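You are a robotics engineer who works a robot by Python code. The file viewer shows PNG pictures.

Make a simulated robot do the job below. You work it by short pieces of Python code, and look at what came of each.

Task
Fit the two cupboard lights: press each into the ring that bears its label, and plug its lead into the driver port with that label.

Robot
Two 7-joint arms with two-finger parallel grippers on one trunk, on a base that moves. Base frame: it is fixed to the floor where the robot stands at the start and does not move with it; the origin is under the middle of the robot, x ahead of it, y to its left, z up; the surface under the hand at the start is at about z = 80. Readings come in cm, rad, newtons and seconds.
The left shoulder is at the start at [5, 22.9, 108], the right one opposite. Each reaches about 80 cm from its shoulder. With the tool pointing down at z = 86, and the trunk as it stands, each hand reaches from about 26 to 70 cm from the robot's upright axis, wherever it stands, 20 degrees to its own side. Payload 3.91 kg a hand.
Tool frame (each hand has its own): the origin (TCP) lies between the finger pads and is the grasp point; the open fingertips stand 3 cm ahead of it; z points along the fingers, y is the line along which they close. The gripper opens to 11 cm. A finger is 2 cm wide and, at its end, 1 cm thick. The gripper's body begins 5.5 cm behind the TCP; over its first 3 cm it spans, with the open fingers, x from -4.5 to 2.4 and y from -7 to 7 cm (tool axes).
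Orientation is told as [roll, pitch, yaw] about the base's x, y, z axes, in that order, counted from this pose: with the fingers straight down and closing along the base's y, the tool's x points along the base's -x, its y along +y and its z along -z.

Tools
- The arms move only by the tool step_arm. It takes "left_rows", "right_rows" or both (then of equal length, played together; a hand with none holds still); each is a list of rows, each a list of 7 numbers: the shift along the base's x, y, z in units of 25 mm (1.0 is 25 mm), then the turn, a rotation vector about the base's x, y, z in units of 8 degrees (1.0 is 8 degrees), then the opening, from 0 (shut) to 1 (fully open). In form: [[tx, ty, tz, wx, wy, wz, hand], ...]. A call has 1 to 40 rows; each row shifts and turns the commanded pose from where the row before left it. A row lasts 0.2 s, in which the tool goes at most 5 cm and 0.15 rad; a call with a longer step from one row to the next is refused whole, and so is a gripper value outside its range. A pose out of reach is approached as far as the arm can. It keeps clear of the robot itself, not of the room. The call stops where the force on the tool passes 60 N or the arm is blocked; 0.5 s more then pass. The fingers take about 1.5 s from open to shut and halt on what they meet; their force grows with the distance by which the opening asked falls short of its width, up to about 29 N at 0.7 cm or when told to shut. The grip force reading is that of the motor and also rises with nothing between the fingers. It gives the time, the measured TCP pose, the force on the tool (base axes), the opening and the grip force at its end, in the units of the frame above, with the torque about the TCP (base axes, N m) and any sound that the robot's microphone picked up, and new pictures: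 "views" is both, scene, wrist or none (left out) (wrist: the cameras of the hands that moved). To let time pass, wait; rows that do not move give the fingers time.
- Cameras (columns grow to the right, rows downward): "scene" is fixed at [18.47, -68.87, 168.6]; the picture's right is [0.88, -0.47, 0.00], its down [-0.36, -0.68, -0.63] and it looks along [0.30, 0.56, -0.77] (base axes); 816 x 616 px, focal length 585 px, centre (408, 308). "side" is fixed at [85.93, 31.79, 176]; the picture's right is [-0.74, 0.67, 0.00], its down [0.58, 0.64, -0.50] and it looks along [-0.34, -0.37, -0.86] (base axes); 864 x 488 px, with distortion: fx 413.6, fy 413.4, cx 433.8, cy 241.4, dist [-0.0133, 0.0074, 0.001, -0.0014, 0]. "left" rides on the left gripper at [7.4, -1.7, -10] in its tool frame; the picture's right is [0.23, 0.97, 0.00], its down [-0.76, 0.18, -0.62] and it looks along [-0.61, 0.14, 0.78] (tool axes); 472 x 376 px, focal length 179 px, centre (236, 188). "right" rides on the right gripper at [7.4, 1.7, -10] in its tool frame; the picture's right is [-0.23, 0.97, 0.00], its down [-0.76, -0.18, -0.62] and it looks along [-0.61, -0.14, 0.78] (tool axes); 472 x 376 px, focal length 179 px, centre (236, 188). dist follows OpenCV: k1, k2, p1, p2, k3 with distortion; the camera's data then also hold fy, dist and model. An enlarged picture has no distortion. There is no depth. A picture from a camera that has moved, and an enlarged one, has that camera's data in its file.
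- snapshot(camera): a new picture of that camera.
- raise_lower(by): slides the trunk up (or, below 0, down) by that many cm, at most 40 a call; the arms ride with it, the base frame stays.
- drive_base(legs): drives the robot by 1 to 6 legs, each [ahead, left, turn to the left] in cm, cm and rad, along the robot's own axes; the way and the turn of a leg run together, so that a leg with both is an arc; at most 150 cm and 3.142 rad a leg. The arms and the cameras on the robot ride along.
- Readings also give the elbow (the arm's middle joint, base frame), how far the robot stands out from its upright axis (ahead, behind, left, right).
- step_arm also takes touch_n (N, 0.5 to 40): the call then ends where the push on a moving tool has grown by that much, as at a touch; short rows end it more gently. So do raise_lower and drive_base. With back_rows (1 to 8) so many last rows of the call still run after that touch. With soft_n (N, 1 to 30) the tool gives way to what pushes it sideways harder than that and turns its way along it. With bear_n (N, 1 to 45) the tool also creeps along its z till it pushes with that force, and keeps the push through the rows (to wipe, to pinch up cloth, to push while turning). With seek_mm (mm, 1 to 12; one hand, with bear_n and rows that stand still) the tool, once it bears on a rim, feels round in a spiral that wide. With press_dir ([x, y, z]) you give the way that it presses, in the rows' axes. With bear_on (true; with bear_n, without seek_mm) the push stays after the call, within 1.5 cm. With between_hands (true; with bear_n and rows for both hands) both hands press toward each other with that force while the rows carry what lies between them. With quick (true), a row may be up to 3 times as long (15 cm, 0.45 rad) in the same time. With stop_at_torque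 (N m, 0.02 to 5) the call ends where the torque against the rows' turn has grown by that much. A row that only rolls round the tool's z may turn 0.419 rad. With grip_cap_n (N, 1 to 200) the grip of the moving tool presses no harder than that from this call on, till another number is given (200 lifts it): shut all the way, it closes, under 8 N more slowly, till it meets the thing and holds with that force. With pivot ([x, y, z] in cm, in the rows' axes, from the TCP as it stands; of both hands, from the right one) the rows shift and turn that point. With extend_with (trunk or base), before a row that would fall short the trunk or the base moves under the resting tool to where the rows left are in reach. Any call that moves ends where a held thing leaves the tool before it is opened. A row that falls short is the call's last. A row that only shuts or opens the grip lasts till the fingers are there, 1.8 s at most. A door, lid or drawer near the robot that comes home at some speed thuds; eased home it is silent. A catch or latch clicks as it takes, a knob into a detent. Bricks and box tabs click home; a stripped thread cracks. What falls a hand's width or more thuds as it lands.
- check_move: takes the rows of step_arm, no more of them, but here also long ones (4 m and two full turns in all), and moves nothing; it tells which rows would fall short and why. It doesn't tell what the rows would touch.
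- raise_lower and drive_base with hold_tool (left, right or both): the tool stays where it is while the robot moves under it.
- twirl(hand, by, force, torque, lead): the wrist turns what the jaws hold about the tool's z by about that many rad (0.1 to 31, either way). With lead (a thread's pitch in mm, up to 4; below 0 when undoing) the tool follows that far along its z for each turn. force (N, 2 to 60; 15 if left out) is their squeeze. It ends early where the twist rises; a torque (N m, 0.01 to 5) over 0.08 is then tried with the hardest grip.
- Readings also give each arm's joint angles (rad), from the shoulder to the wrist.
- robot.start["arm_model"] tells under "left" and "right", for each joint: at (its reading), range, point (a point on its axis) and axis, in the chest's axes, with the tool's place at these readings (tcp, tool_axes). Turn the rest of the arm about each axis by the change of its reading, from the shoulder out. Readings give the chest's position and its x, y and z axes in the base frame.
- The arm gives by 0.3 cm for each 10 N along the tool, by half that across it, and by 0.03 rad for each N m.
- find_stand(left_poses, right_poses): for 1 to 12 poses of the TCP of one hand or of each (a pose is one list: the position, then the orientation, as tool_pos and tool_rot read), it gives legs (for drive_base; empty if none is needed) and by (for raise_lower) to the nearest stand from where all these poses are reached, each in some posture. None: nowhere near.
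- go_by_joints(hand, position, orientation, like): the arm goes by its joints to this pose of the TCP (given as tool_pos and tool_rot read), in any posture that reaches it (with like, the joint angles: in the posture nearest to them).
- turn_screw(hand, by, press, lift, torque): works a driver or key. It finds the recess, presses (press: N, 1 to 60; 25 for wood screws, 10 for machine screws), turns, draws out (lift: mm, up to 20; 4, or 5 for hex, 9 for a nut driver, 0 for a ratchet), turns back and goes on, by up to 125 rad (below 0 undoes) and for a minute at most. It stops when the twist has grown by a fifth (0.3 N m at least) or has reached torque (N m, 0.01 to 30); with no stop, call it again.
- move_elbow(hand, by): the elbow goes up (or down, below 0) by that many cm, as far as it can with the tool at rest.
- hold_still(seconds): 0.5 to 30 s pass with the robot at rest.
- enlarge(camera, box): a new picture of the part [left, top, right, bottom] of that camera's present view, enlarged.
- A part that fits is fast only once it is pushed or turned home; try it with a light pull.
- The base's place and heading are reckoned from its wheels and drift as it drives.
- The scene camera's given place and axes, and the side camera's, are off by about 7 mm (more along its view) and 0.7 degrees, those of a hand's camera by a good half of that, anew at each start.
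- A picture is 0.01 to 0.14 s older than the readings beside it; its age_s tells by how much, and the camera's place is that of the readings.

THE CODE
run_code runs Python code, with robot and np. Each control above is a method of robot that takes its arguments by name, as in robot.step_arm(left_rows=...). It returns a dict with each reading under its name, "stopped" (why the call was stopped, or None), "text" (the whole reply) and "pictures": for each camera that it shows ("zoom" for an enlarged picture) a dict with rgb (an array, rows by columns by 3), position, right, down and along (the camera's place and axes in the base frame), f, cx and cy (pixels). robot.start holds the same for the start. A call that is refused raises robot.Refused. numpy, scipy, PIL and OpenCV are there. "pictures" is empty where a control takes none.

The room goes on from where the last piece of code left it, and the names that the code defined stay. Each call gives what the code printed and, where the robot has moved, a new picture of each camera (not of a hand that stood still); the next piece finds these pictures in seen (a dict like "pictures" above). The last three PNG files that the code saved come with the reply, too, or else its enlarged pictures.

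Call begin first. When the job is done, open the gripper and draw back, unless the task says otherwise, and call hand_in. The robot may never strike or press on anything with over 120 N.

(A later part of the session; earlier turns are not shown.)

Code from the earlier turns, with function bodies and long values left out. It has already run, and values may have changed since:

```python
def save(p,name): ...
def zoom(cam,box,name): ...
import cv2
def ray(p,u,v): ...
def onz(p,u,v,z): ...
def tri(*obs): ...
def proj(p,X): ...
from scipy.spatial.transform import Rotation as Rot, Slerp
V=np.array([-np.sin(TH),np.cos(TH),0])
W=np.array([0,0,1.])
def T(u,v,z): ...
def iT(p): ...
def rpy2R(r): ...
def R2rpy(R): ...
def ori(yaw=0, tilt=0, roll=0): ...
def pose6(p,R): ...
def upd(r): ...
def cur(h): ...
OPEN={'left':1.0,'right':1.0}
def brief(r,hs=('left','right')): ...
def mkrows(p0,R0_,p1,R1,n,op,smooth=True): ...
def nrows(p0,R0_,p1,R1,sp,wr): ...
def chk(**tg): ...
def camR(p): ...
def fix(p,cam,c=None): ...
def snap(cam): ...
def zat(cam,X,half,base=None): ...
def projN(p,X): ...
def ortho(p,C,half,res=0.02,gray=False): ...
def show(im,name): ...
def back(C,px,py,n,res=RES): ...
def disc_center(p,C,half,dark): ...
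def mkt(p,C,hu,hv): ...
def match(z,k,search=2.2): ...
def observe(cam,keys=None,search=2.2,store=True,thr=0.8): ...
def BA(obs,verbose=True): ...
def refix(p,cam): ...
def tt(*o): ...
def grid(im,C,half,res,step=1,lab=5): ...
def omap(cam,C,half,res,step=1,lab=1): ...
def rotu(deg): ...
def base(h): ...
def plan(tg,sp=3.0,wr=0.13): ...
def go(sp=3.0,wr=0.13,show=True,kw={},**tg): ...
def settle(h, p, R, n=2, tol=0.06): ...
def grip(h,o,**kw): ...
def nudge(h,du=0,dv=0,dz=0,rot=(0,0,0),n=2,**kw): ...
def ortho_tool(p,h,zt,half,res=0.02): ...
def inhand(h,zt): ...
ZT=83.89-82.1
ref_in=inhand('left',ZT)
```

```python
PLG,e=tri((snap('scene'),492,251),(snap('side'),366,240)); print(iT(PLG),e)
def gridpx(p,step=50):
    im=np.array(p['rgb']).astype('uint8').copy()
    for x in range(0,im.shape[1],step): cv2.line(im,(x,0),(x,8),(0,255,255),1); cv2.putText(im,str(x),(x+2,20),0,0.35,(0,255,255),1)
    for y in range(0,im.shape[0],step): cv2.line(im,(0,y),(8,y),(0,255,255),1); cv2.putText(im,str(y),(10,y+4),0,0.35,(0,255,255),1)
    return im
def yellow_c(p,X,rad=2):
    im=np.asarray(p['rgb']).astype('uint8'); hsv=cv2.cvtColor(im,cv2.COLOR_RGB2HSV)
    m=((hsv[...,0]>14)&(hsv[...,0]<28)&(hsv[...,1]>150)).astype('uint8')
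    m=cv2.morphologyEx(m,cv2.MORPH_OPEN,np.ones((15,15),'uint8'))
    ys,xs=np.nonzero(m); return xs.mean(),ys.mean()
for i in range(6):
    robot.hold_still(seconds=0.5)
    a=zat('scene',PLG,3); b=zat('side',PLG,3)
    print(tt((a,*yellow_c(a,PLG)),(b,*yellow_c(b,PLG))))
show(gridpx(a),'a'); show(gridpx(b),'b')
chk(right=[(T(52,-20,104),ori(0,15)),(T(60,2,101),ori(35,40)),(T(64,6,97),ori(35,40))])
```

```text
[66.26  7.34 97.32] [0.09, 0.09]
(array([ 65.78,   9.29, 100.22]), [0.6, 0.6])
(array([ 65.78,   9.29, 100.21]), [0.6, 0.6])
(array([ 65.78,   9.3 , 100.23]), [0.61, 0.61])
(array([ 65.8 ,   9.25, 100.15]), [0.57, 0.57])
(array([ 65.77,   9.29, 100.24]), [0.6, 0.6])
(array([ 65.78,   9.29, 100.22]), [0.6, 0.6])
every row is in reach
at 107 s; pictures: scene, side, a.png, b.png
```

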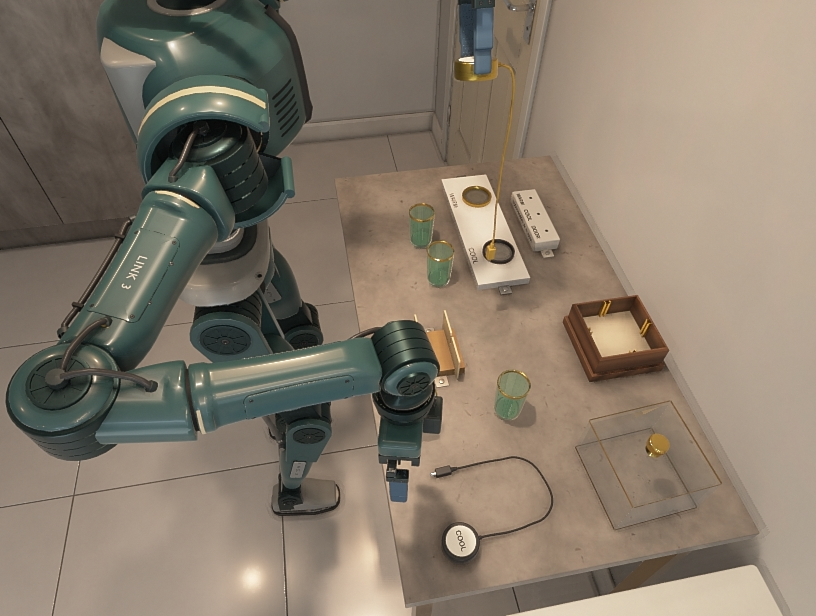

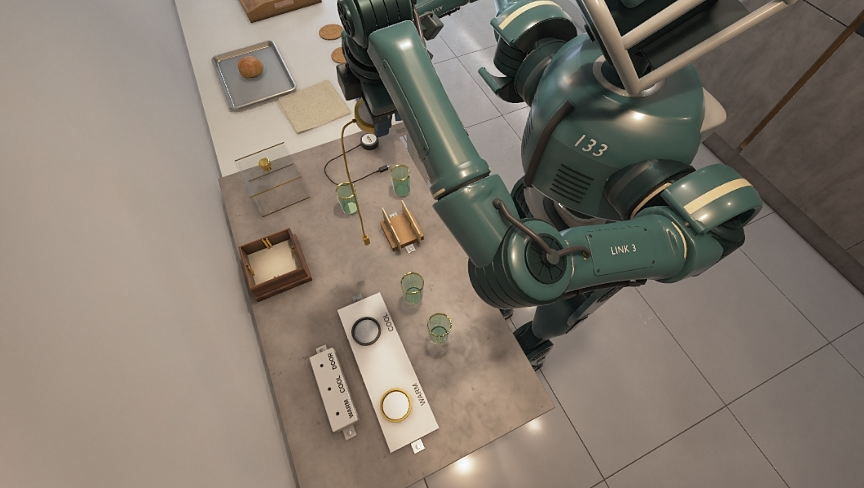

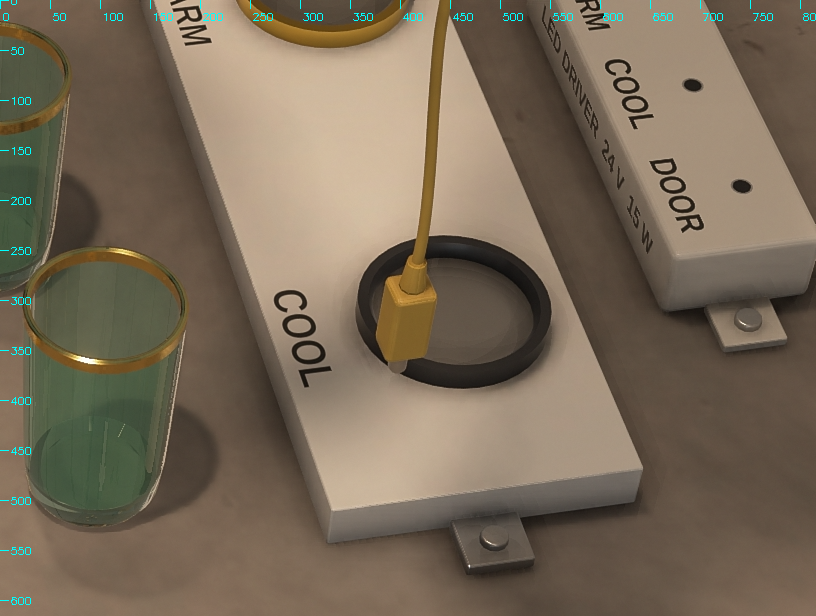

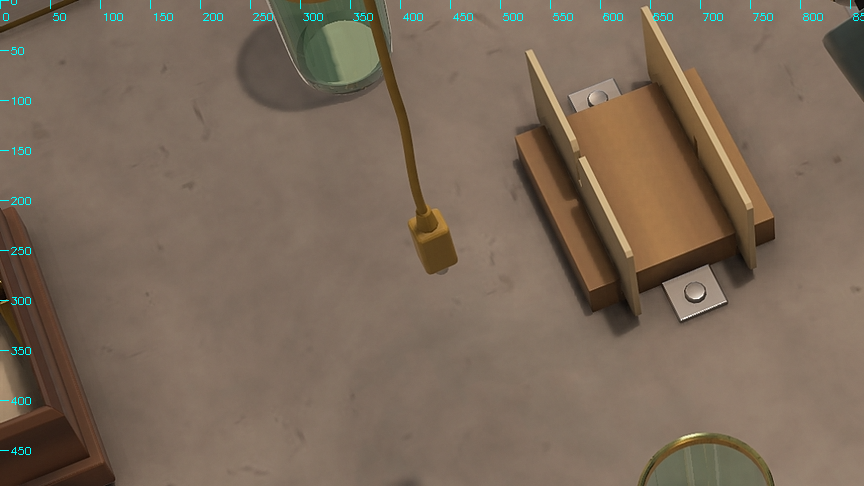

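```python
tip,e1=tri((a,396.5,368),(b,441,269)); rear,e2=tri((a,417,261),(b,421,214))
print(iT(tip),iT(rear),e1,e2,np.linalg.norm(tip-rear))
def crop(p,X,half,out=500):
    uv=projN(p,np.array(X)); s=half*p['f']/((np.array(X)-p['position'])@p['along']); k=out/(2*s)
    M=np.array([[k,0,out/2-k*(uv[0]-0.5)-0.5],[0,k,out/2-k*(uv[1]-0.5)-0.5]])
    q=dict(p); q['rgb']=cv2.warpAffine(np.asarray(p['rgb']).astype('uint8'),M,(out,out),flags=cv2.INTER_CUBIC)
    q['f']=p['f']*k; q['cx']=out/2+k*(p['cx']-uv[0]); q['cy']=out/2+k*(p['cy']-uv[1]); q.pop('fy',None)
    return q
def line(im,p,A,B,col=(0,255,255)):
    a_=projN(p,np.array(A))-0.5; b_=projN(p,np.array(B))-0.5
    cv2.line(im,tuple(int(x*16) for x in a_),tuple(int(x*16) for x in b_),col,1,cv2.LINE_AA,4)
def circle(im,p,C,ax,rad,col=(0,255,255),n=32):
    ax=np.array(ax)/np.linalg.norm(ax); e1=np.cross(ax,[0.3,0.9,0.1]); e1/=np.linalg.norm(e1); e2=np.cross(ax,e1)
    P=[np.array(C)+rad*(np.cos(t)*e1+np.sin(t)*e2) for t in np.linspace(0,2*np.pi,n+1)]
    for i in range(n): line(im,p,P[i],P[i+1],col)
PD=dict(L=2.6,w=1.5,t=1.15,pin=0.9,rel=1.0,r=0.27)
def drawplug(p,F,ax,wd,im=None):
    # F centre of body's front face, ax pin direction, wd width direction
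    im=np.array(p['rgb']).astype('uint8').copy() if im is None else im
    ax=ax/np.linalg.norm(ax); wd=wd-ax*(wd@ax); wd/=np.linalg.norm(wd); td=np.cross(ax,wd)
    cs=[F+sx*wd*PD['w']/2+sy*td*PD['t']/2 for sx,sy in((1,1),(1,-1),(-1,-1),(-1,1))]
    for i in range(4):
        line(im,p,cs[i],cs[(i+1)%4]); line(im,p,cs[i]-ax*PD['L'],cs[(i+1)%4]-ax*PD['L']); line(im,p,cs[i],cs[i]-ax*PD['L'])
    circle(im,p,F+ax*PD['pin'],ax,PD['r'],(255,0,0),12); circle(im,p,F-ax*(PD['L']+PD['rel']),ax,0.25,(255,0,0),12)
    return im
ax=(tip-rear)/np.linalg.norm(tip-rear); F=tip-ax*0.9; print(iT(ax))
ca,cb=crop(a,F-ax,3),crop(b,F-ax,3)
show(np.concatenate([np.concatenate([gridpx(ca),gridpx(cb)],1),np.concatenate([drawplug(ca,F,ax,V),drawplug(cb,F,ax,V)],1)],0),'a')
```

```text
[66.07  7.17 94.99] [66.21  7.25 99.31] [0.01, 0.01] [0.04, 0.04] 4.323147001895733
[-0.03 -0.02 -1.  ]
at 107 s; pictures: a.png
```

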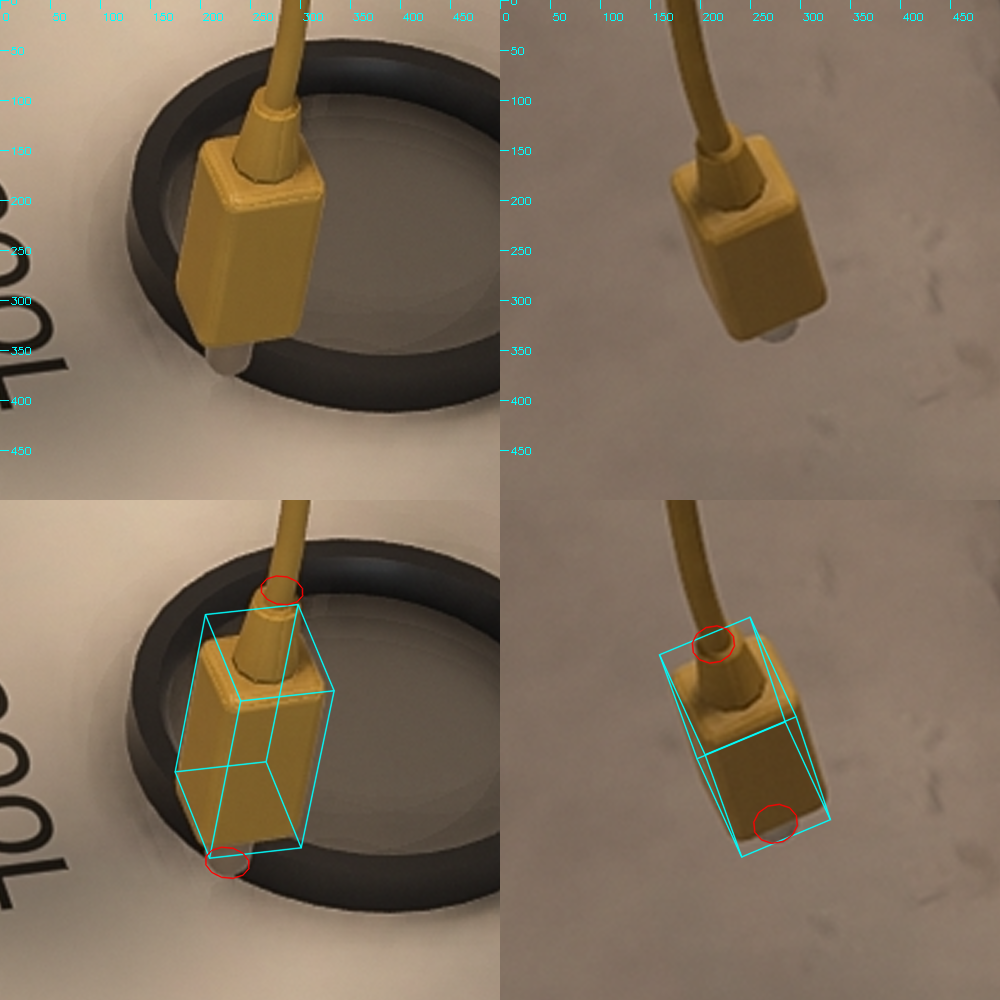

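```python
def rotz(deg): return Rot.from_euler('z',deg,degrees=True).as_matrix()
RL=rotz(15)@rotu(-20)@ori()
chk(left=[(T(64,7,134),RL)])
r=go(left=(T(64,7,134),RL),sp=0.5,wr=0.03)
OPEN['right']=0.45
WP=[(T(54,-16,104),ori(0,15)),(T(60.5,3.5,101),ori(18,40))]
chk(right=WP)
for p,R in WP: r=go(right=(p,R))
r=upd(robot.hold_still(seconds=2))
PLG=T(70.2,7.3,97.3)
a=zat('scene',PLG,3); b=zat('side',PLG,3); c_=zat('right',PLG,4)
cs=[crop(x,PLG,4) for x in(a,b,c_)]
show(np.concatenate([gridpx(x) for x in cs],1),'a')
```

```text
every row is in reach
t=109.5 stopped=None
 left uvz=[ 63.93   7.11 134.1 ] zdir=[ 0.09 -0.34 -0.94] F=[-0.29 -0.09 -0.6 ] M=[0.02 0.03 0.01] open=5.38 gf=29.1 q=[ 1.94 -0.09 -1.2   1.18 -1.36  1.66 -1.5 ]
 chest=[ 22.14  21.34 127.17]
 left joints allow a turn about the tool's z of: [1.396, -5.236]
every row is in reach
t=111.6 stopped=None
 right uvz=[ 53.88 -15.92 103.99] zdir=[ 0.25 -0.   -0.97] F=[ 0.17 -0.89  0.  ] M=[ 0.03 -0.01  0.01] open=4.97 gf=0.1 q=[ 1.71  1.72 -1.9   2.37 -1.89  1.26 -2.44]
 chest=[ 22.14  21.34 127.17]
 right joints allow a turn about the tool's z of: [5.411, -0.524]
t=114.3 stopped=None
 right uvz=[ 60.48   3.51 100.99] zdir=[ 0.61  0.2  -0.77] F=[0.17 0.47 0.3 ] M=[ 0.03 -0.01 -0.01] open=4.97 gf=0.0 q=[ 1.51  1.07 -2.05  2.43 -2.74  1.04 -1.71]
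 chest=[ 22.09  21.31 127.61]
 right joints allow a turn about the tool's z of: [5.934, -1.571]
at 116 s; pictures: scene, right, left, side, a.png
```

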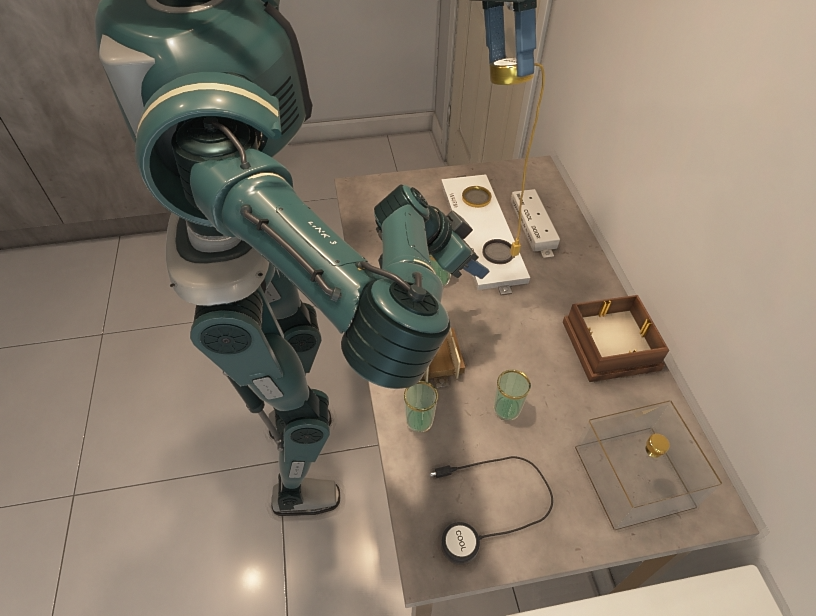

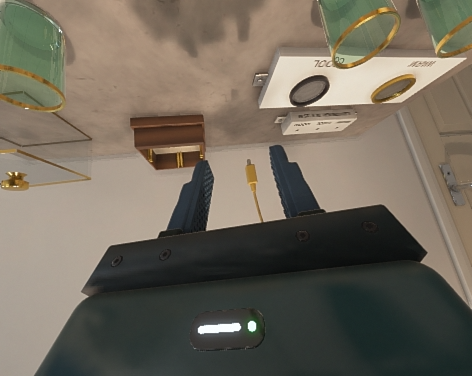

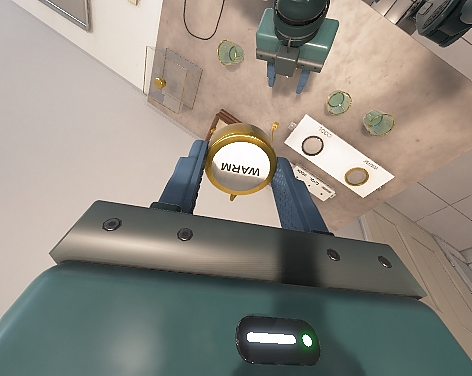

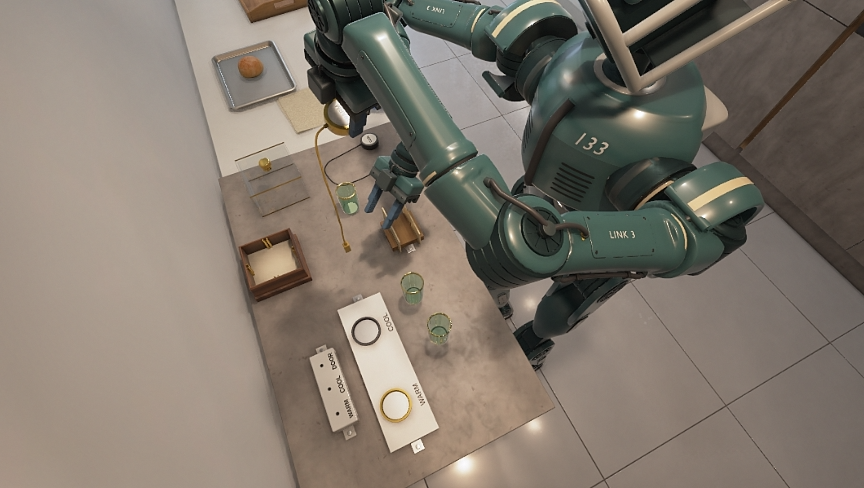

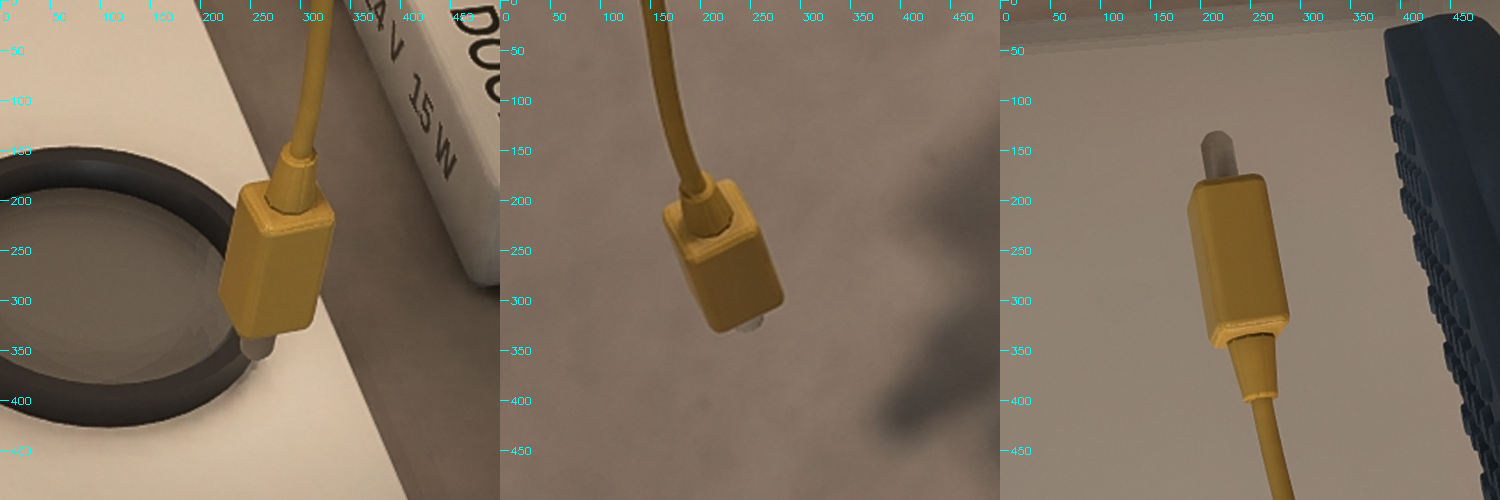

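```python
tip,e1=tri((cs[0],256,352),(cs[1],249,322),(cs[2],216,132)); rear,e2=tri((cs[0],299,150),(cs[1],194,183),(cs[2],260,397))
print(iT(tip),iT(rear),e1,e2,np.linalg.norm(tip-rear))
ax=(tip-rear)/np.linalg.norm(tip-rear); print(iT(ax))
PD.update(L=2.4,w=1.2,t=1.2,pin=0.9,rel=1.0)
F=tip-ax*0.9
show(np.concatenate([np.concatenate([drawplug(x,F,ax,rotz(y)@V) for x in cs],1) for y in(0,15)],0),'a')
```

```text
[70.61  7.19 95.06] [70.63  7.16 99.59] [0.04, 0.02, 0.04] [0.03, 0.02, 0.02] 4.530110373931303
[-0.    0.01 -1.  ]
at 116 s; pictures: a.png
```

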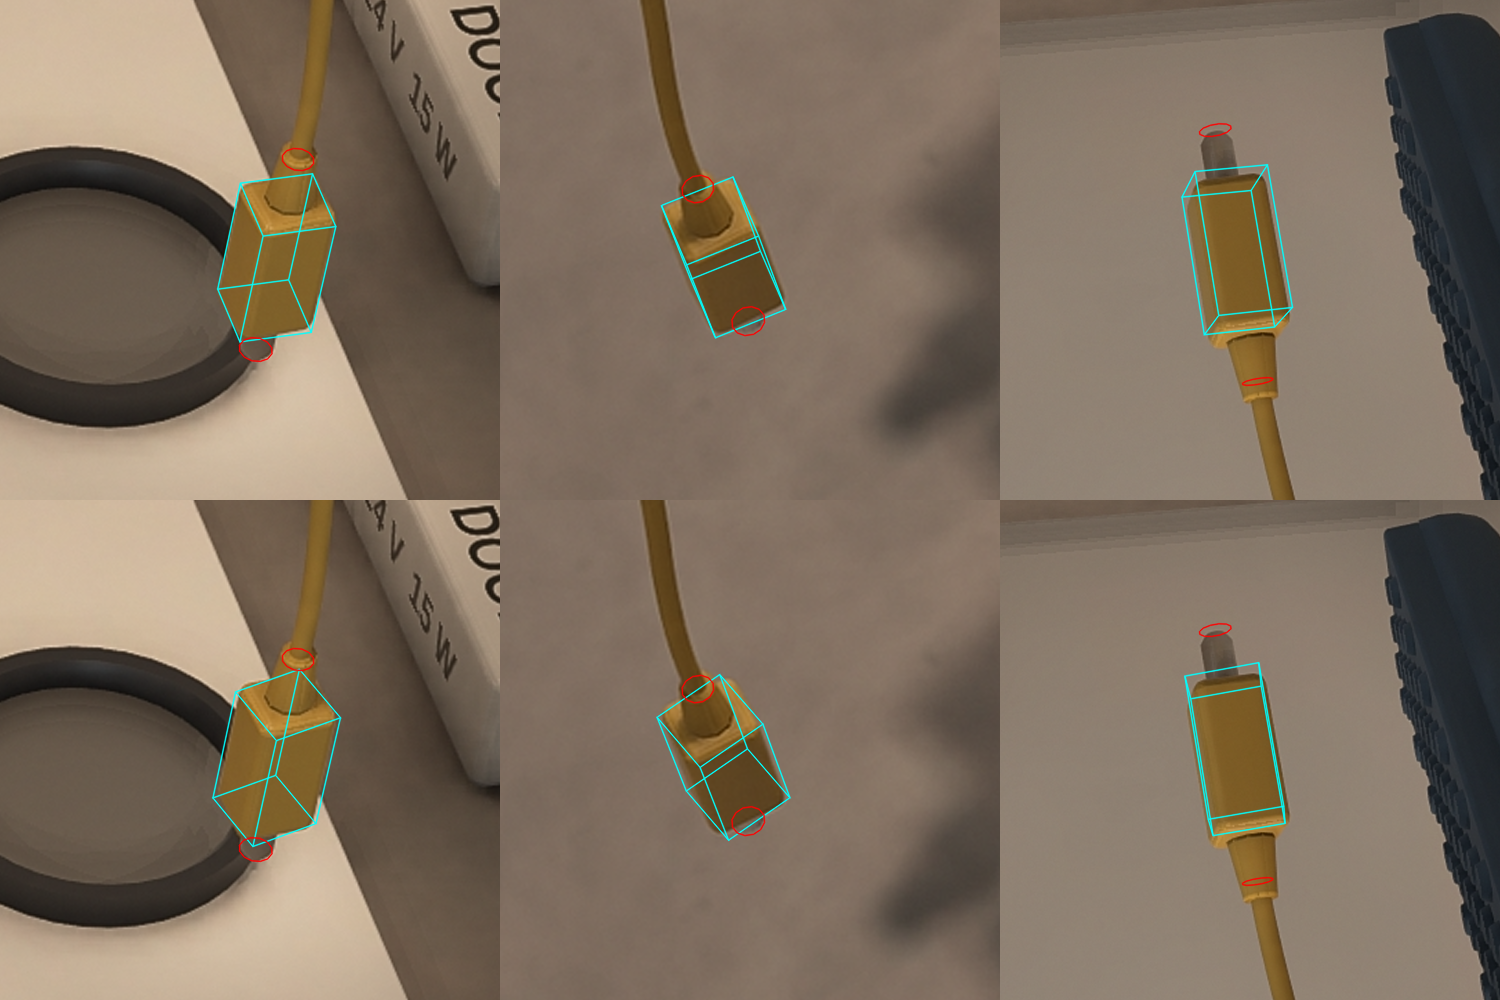

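```python
PD.update(L=2.5,pin=1.0)
RG=ori(10,40); Pp=T(70.62,7.18,97.6); G=Pp-2.2*RG[:,2]; print(iT(G))
pre=G-T(4.5*np.cos(np.radians(10)),4.5*np.sin(np.radians(10)),0)
chk(right=[(pre,RG),(G,RG)])
r=go(right=(pre,RG),sp=1.5); r=go(right=(G,RG),sp=1.0)
r=upd(robot.hold_still(seconds=1)); brief(r,['right'])
def drawfing(im,p,h,op):
    P,R=cur(h)
    for s in(1,-1):
        c=[P+R@np.array([x,s*op/2,z]) for x,z in((1,0),(1,3),(-1,3),(-1,0))]
        for i in range(3): line(im,p,c[i],c[i+1],(0,255,0))
    return im
cs=[crop(zat(k,Pp,4),Pp,4) for k in('scene','side','right')]
show(np.concatenate([drawfing(drawplug(x,Pp-1.55*W,-W,rotz(3)@V),x,'right',4.97) for x in cs],1),'a')
```

```text
[69.23  6.93 99.29]
every row is in reach
t=117.7 stopped=None
 right uvz=[64.65  6.28 99.36] zdir=[ 0.63  0.11 -0.77] F=[ 0.47 -0.17  0.9 ] M=[-0.01  0.01 -0.01] open=4.97 gf=0.0 q=[ 1.44  0.85 -1.97  2.26 -2.71  1.16 -1.56]
 chest=[ 22.08  21.31 127.63]
 right joints allow a turn about the tool's z of: [5.236, -1.92]
t=119.6 stopped=None
 right uvz=[69.16  6.96 99.17] zdir=[ 0.63  0.11 -0.77] F=[-0.2   0.98 -0.6 ] M=[-0.01 -0.01 -0.02] open=4.97 gf=0.0 q=[ 1.46  0.79 -1.94  2.1  -2.62  1.08 -1.62]
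 chest=[ 22.08  21.31 127.63]
 right joints allow a turn about the tool's z of: [5.411, -1.92]
t=120.6 stopped=None
 right uvz=[69.15  6.97 99.17] zdir=[ 0.63  0.11 -0.77] F=[-0.16 -0.15 -0.1 ] M=[-0.    0.04  0.03] open=4.97 gf=0.1 q=[ 1.46  0.79 -1.94  2.1  -2.62  1.08 -1.62]
 chest=[ 22.08  21.31 127.63]
at 121 s; pictures: scene, right, side, a.png
```

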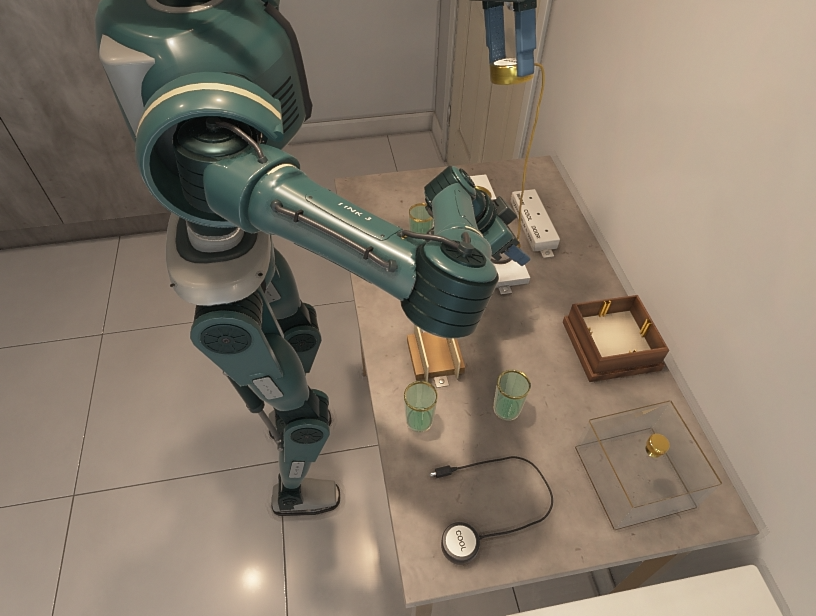

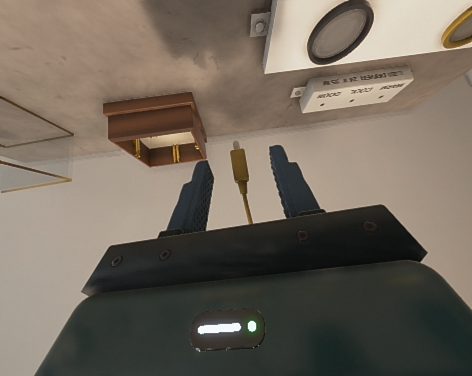

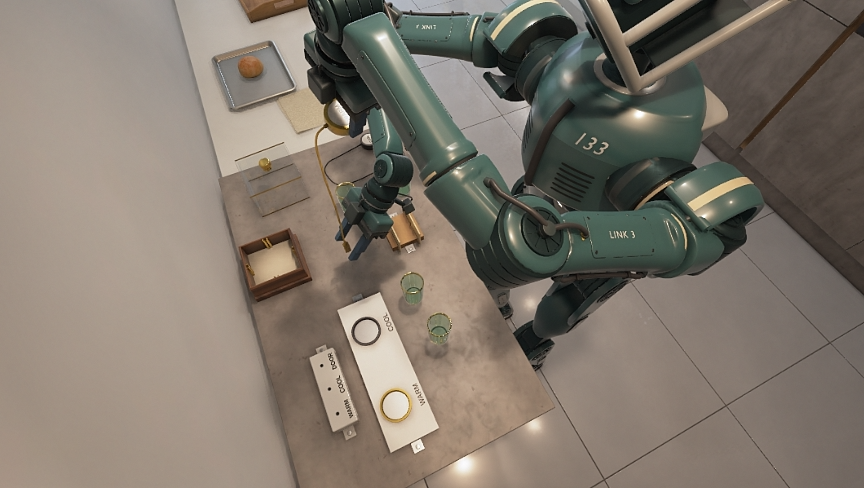

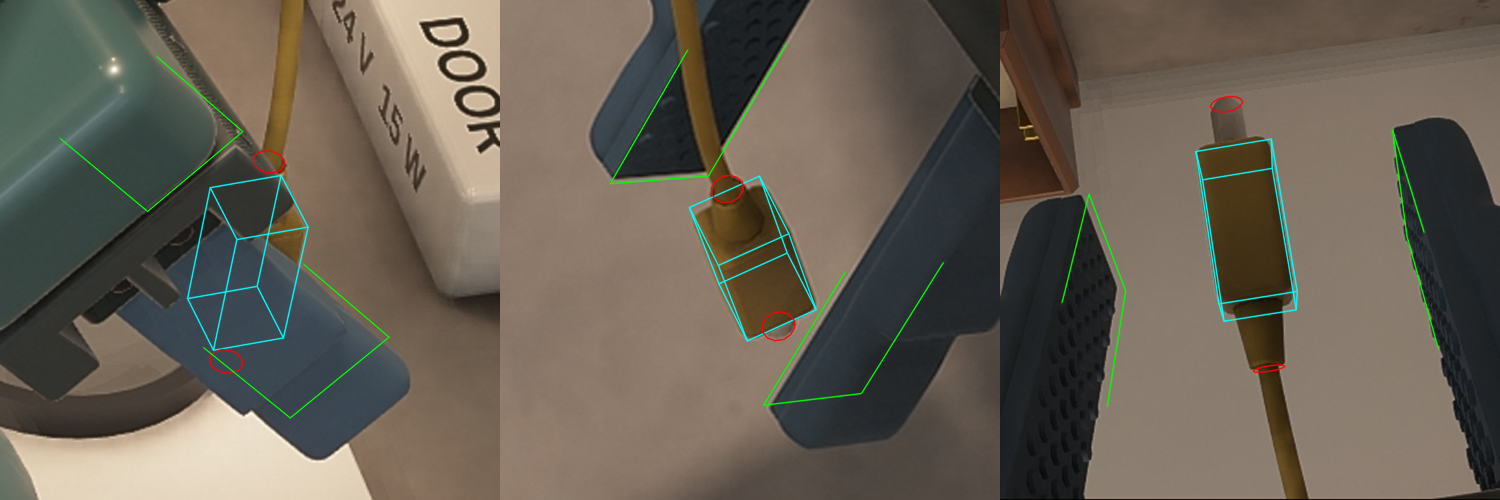

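```python
r=upd(robot.step_arm(right_rows=[[0]*6+[o] for o in (0.3,0.2,0.14,0.0,0.0)])); OPEN['right']=0.0; brief(r,['right'])
cs=[crop(zat(k,Pp,4),Pp,4) for k in('scene','side','right','left')]
show(np.concatenate([np.concatenate([gridpx(x) for x in cs[1:]],1),np.concatenate([drawplug(x,Pp-1.55*W,-W,rotz(10)@V) for x in cs[1:]],1)],0),'a')
```

```text
t=122.6 stopped=None
 right uvz=[69.15  6.96 99.15] zdir=[ 0.63  0.11 -0.77] F=[ 0.08 -0.6   0.2 ] M=[ 0.02  0.03 -0.01] open=1.11 gf=29.6 q=[ 1.46  0.79 -1.94  2.1  -2.62  1.08 -1.62]
 chest=[ 22.08  21.31 127.63]
 right joints allow a turn about the tool's z of: [5.411, -1.92]
at 123 s; pictures: scene, right, side, a.png
```

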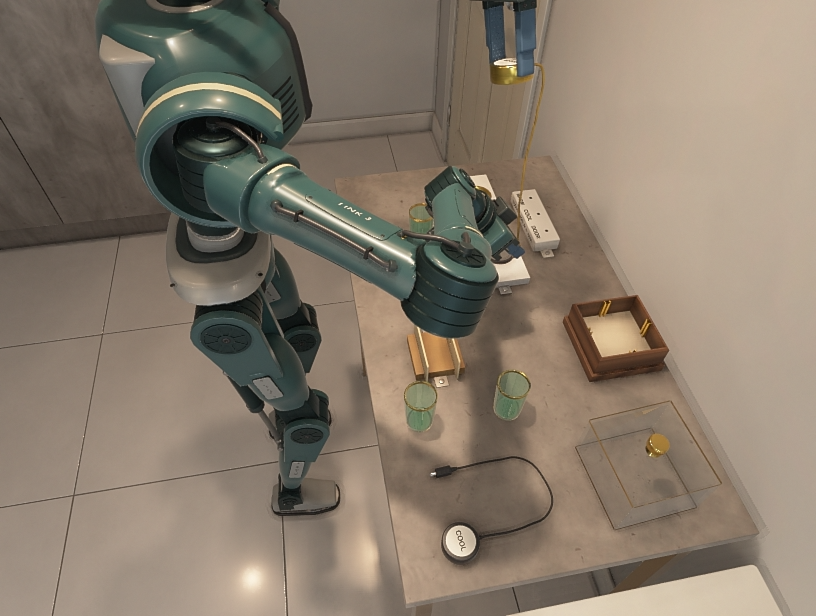

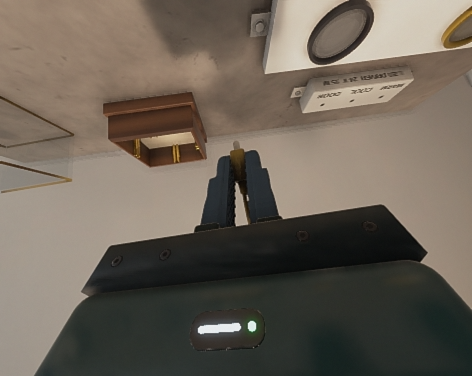

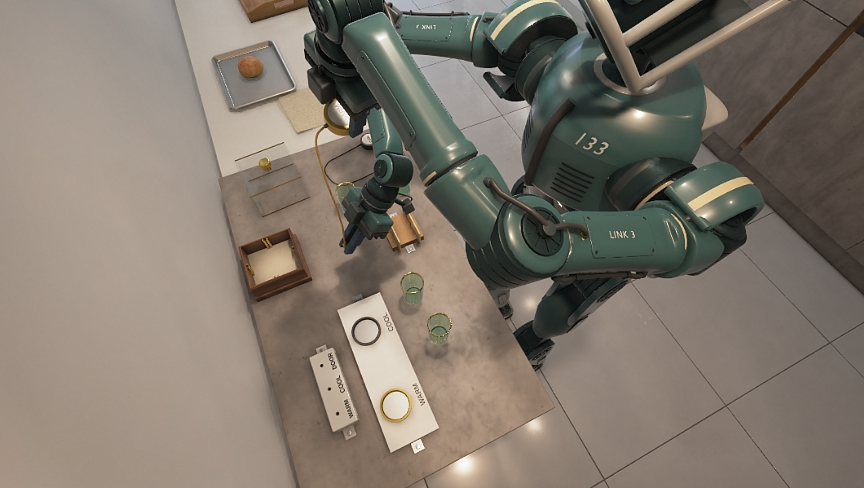

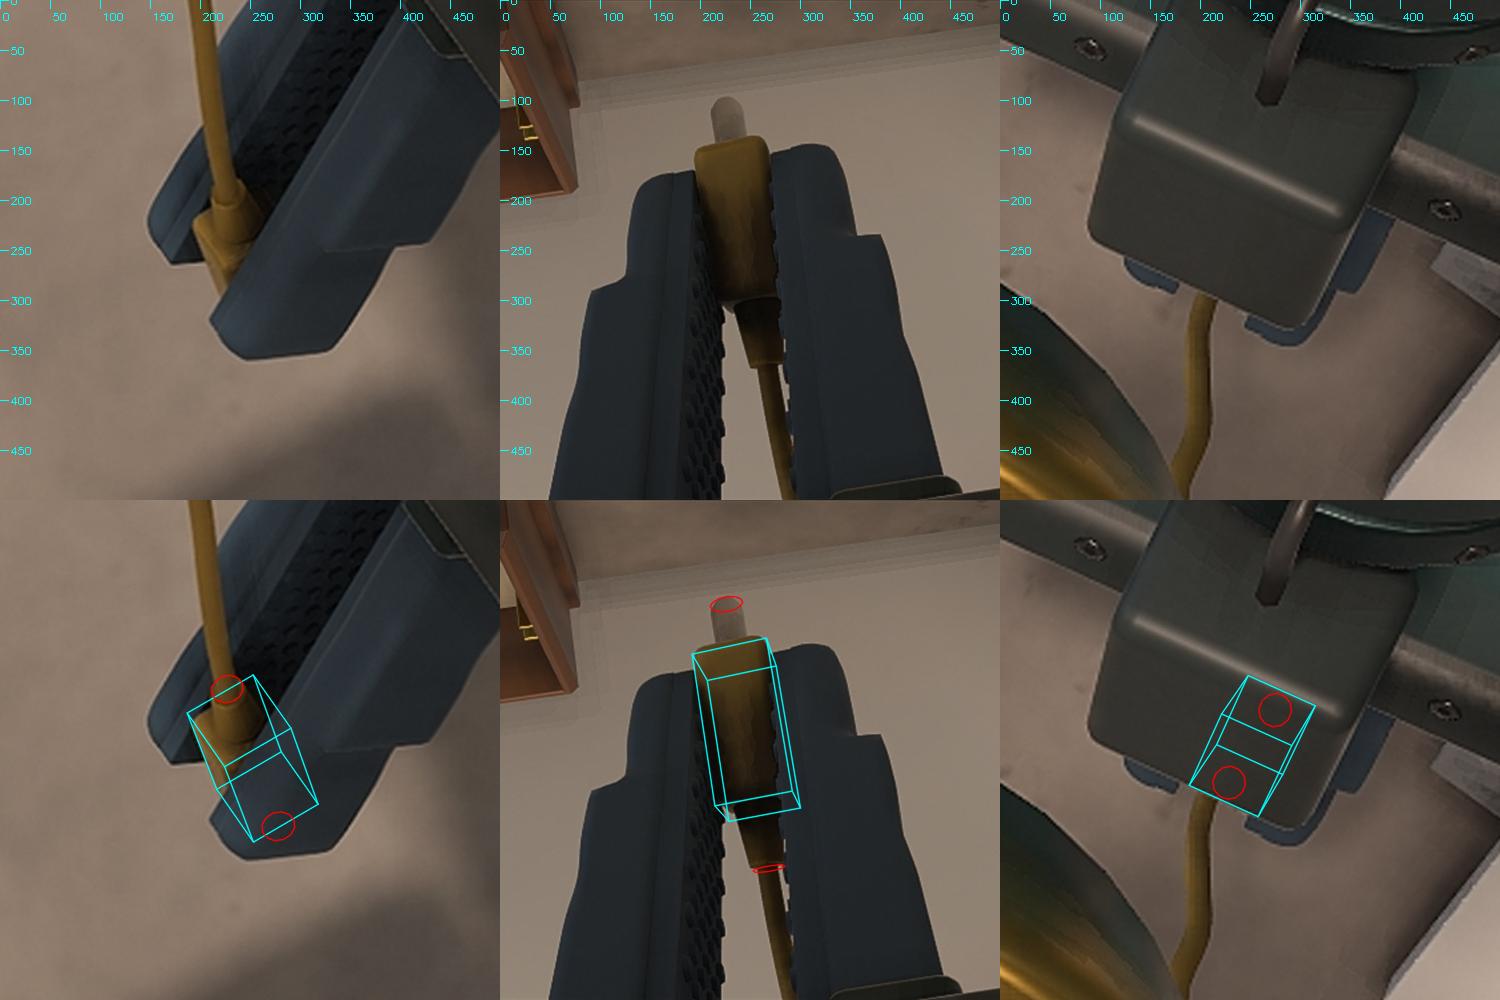

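```python
P_,R_=cur('right'); TIP=R_.T@(T(70.61,7.19,95.06)-P_); AXT=R_.T@(-W); print(TIP,AXT)
def plugpose(tipw,R): return (np.array(tipw)-R@TIP,R)
L1=(T(68,24,124),rotz(20)@rotu(-8)@ori()); L2=(T(73.87,39.3,104),ori(35)); L3=(T(73.87,39.3,89),ori(35))
R2=plugpose(T(78,20.5,94),ori(20,40))
chk(left=[L1,L2,L3],right=[cur('right'),R2,R2])
r=go(left=L1,sp=1.5)
show(zat('scene',T(70,20,105),22)['rgb'],'a')
r=go(left=L2,right=R2,sp=1.5)
show(zat('scene',T(76,30,95),20)['rgb'],'b'); show(zat('side',T(76,30,90),20)['rgb'],'c')
```

```text
[ 1.49 -0.02  4.08] [0.64 0.   0.77]
every row is in reach
t=127.5 stopped=None
 left uvz=[ 68.01  24.15 124.06] zdir=[ 0.05 -0.13 -0.99] F=[-0.26 -0.18 -1.4 ] M=[0.01 0.   0.  ] open=5.38 gf=28.2 q=[ 1.75  0.35 -1.32  1.55 -1.41  1.74 -1.54]
 chest=[ 22.08  21.3  127.63]
 left joints allow a turn about the tool's z of: [1.396, -5.061]
t=133.3 stopped=None
 left uvz=[ 73.86  39.3  104.1 ] zdir=[ 0.01 -0.   -1.  ] F=[ 0.04  0.22 -1.  ] M=[ 0.01  0.04 -0.01] open=5.38 gf=29.0 q=[ 1.44  0.64 -1.52  1.51 -1.68  1.53 -1.66]
 right uvz=[76.51 20.11 98.02] zdir=[ 0.6   0.21 -0.77] F=[-0.03  0.1   0.5 ] M=[0. 0. 0.] open=1.11 gf=28.8 q=[ 1.44  0.36 -1.89  1.64 -2.44  0.93 -1.8 ]
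 chest=[ 21.98  21.23 127.69]
 left joints allow a turn about the tool's z of: [1.222, -4.712] | right joints allow a turn about the tool's z of: [5.585, -1.92]
at 133 s; pictures: scene, right, left, side, a.png, b.png, c.png
```

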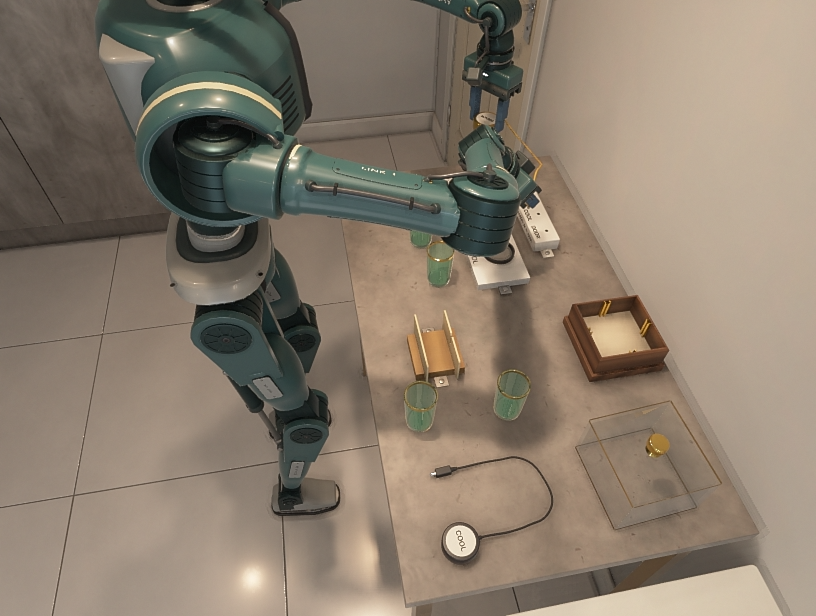

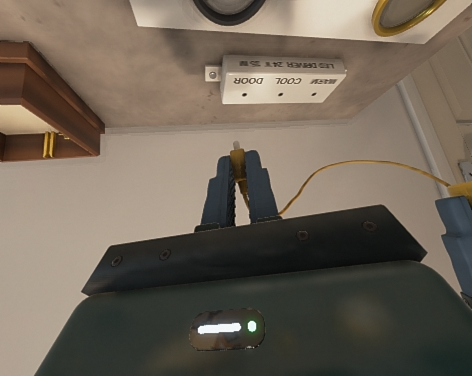

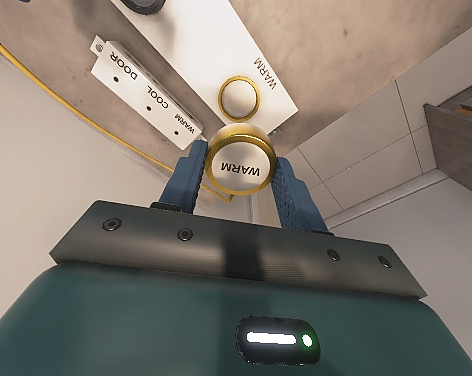

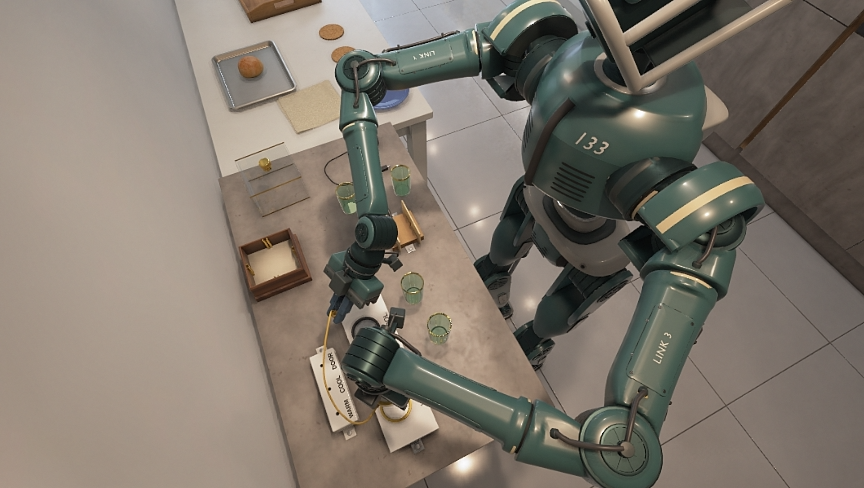

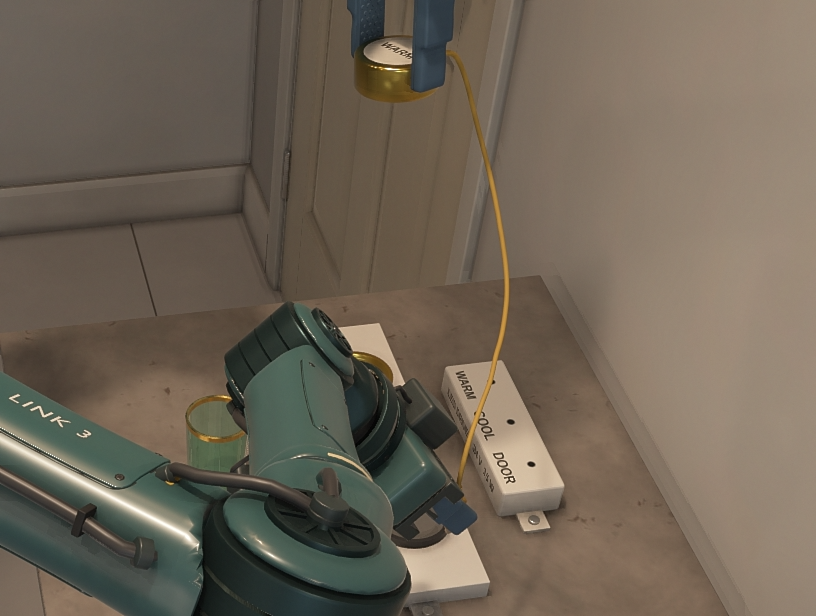

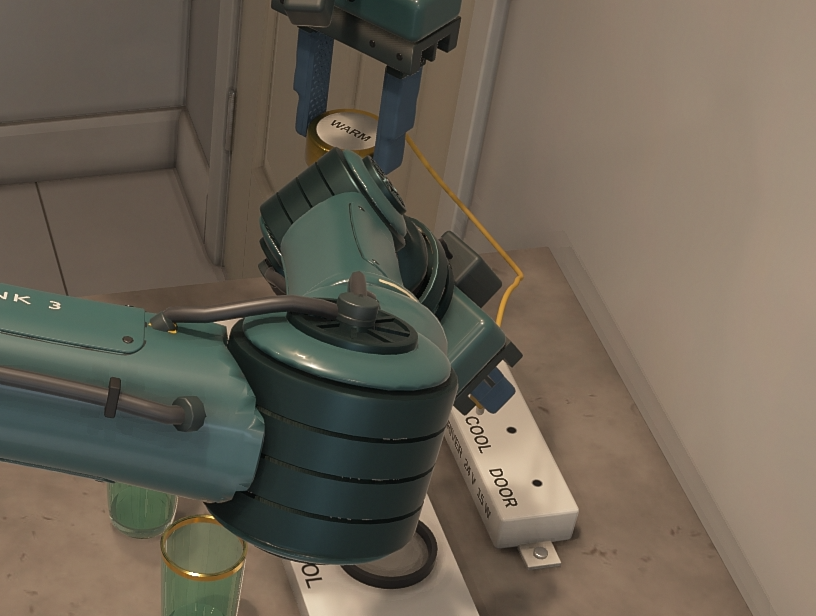

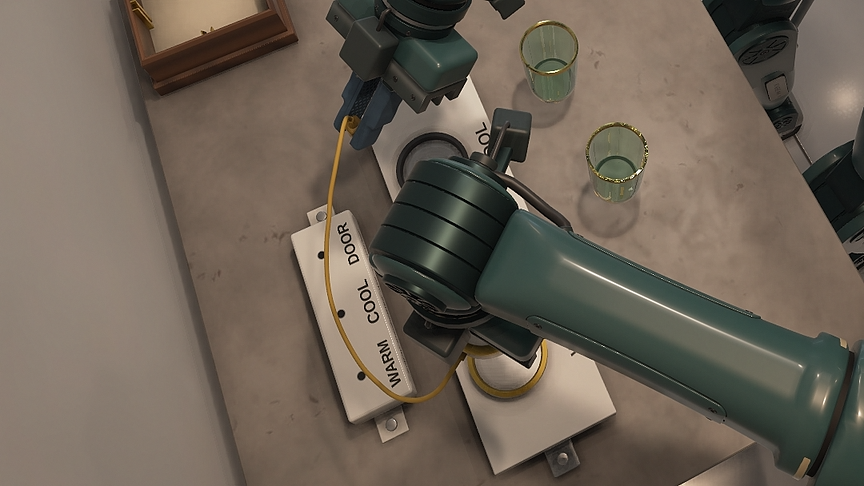

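```python
RW=T(73.87,39.30,82.4)
def ringfit(p,C,rad,name=None):
    C=np.array(C); im=np.array(p['rgb']).astype('uint8').copy()
    circle(im,p,C,W,3.4); circle(im,p,C,W,3.0); return im
z=crop(zat('left',RW,6),RW,5); im0=ringfit(z,RW,3.4)
r=go(left=(T(73.87,39.3,92),ori(35)),sp=1.5)
z=crop(zat('left',RW,6),RW,5); im1=ringfit(z,RW,3.4)
r=go(left=(T(73.87,39.3,87.3),ori(35)),sp=1.0)
z=crop(zat('right',RW,6),RW,5); im2=ringfit(z,RW,3.4); P_,R_=cur('left'); circle(im2,z,P_+4.0*R_[:,2],R_[:,2],2.75,(255,0,0))
show(np.concatenate([im0,im1,im2],1),'a')
show(np.concatenate([ref_in,inhand('left',ZT)],1),'b')
```

```text
t=136.2 stopped=None
 left uvz=[73.88 39.28 92.07] zdir=[ 0.01 -0.01 -1.  ] F=[ 0.83  0.36 -0.3 ] M=[ 0.01 -0.01  0.01] open=5.38 gf=29.0 q=[ 1.24  0.58 -1.59  1.37 -1.8   1.31 -1.71]
 chest=[ 21.98  21.25 127.69]
 left joints allow a turn about the tool's z of: [1.222, -5.236]
t=138.1 stopped=None
 left uvz=[73.93 39.48 87.33] zdir=[ 0.01 -0.01 -1.  ] F=[-0.93 -0.39  0.3 ] M=[ 0.    0.   -0.02] open=5.38 gf=27.9 q=[ 1.17  0.53 -1.62  1.26 -1.84  1.23 -1.74]
 chest=[ 21.98  21.25 127.69]
 left joints allow a turn about the tool's z of: [1.222, -4.887]
Traceback (most recent call last):
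  File "code30", line 10, in <module>
    z=crop(zat('right',RW,6),RW,5); im2=ringfit(z,RW,3.4); P_,R_=cur('left'); circle(im2,z,P_+4.0*R_[:,2],R_[:,2],2.75,(255,0,0))
  File "code24", line 5, in crop
    uv=projN(p,np.array(X)); s=half*p['f']/((np.array(X)-p['position'])@p['along']); k=out/(2*s)
  File "code9", line 24, in projN
    d=X-p['position']; z=d@p['along']
        ~^^^^^^^^^^^^
TypeError: 'NoneType' object is not subscriptable
at 138 s; pictures: scene, left, side, 500_zoom.png, 503_zoom.png
```

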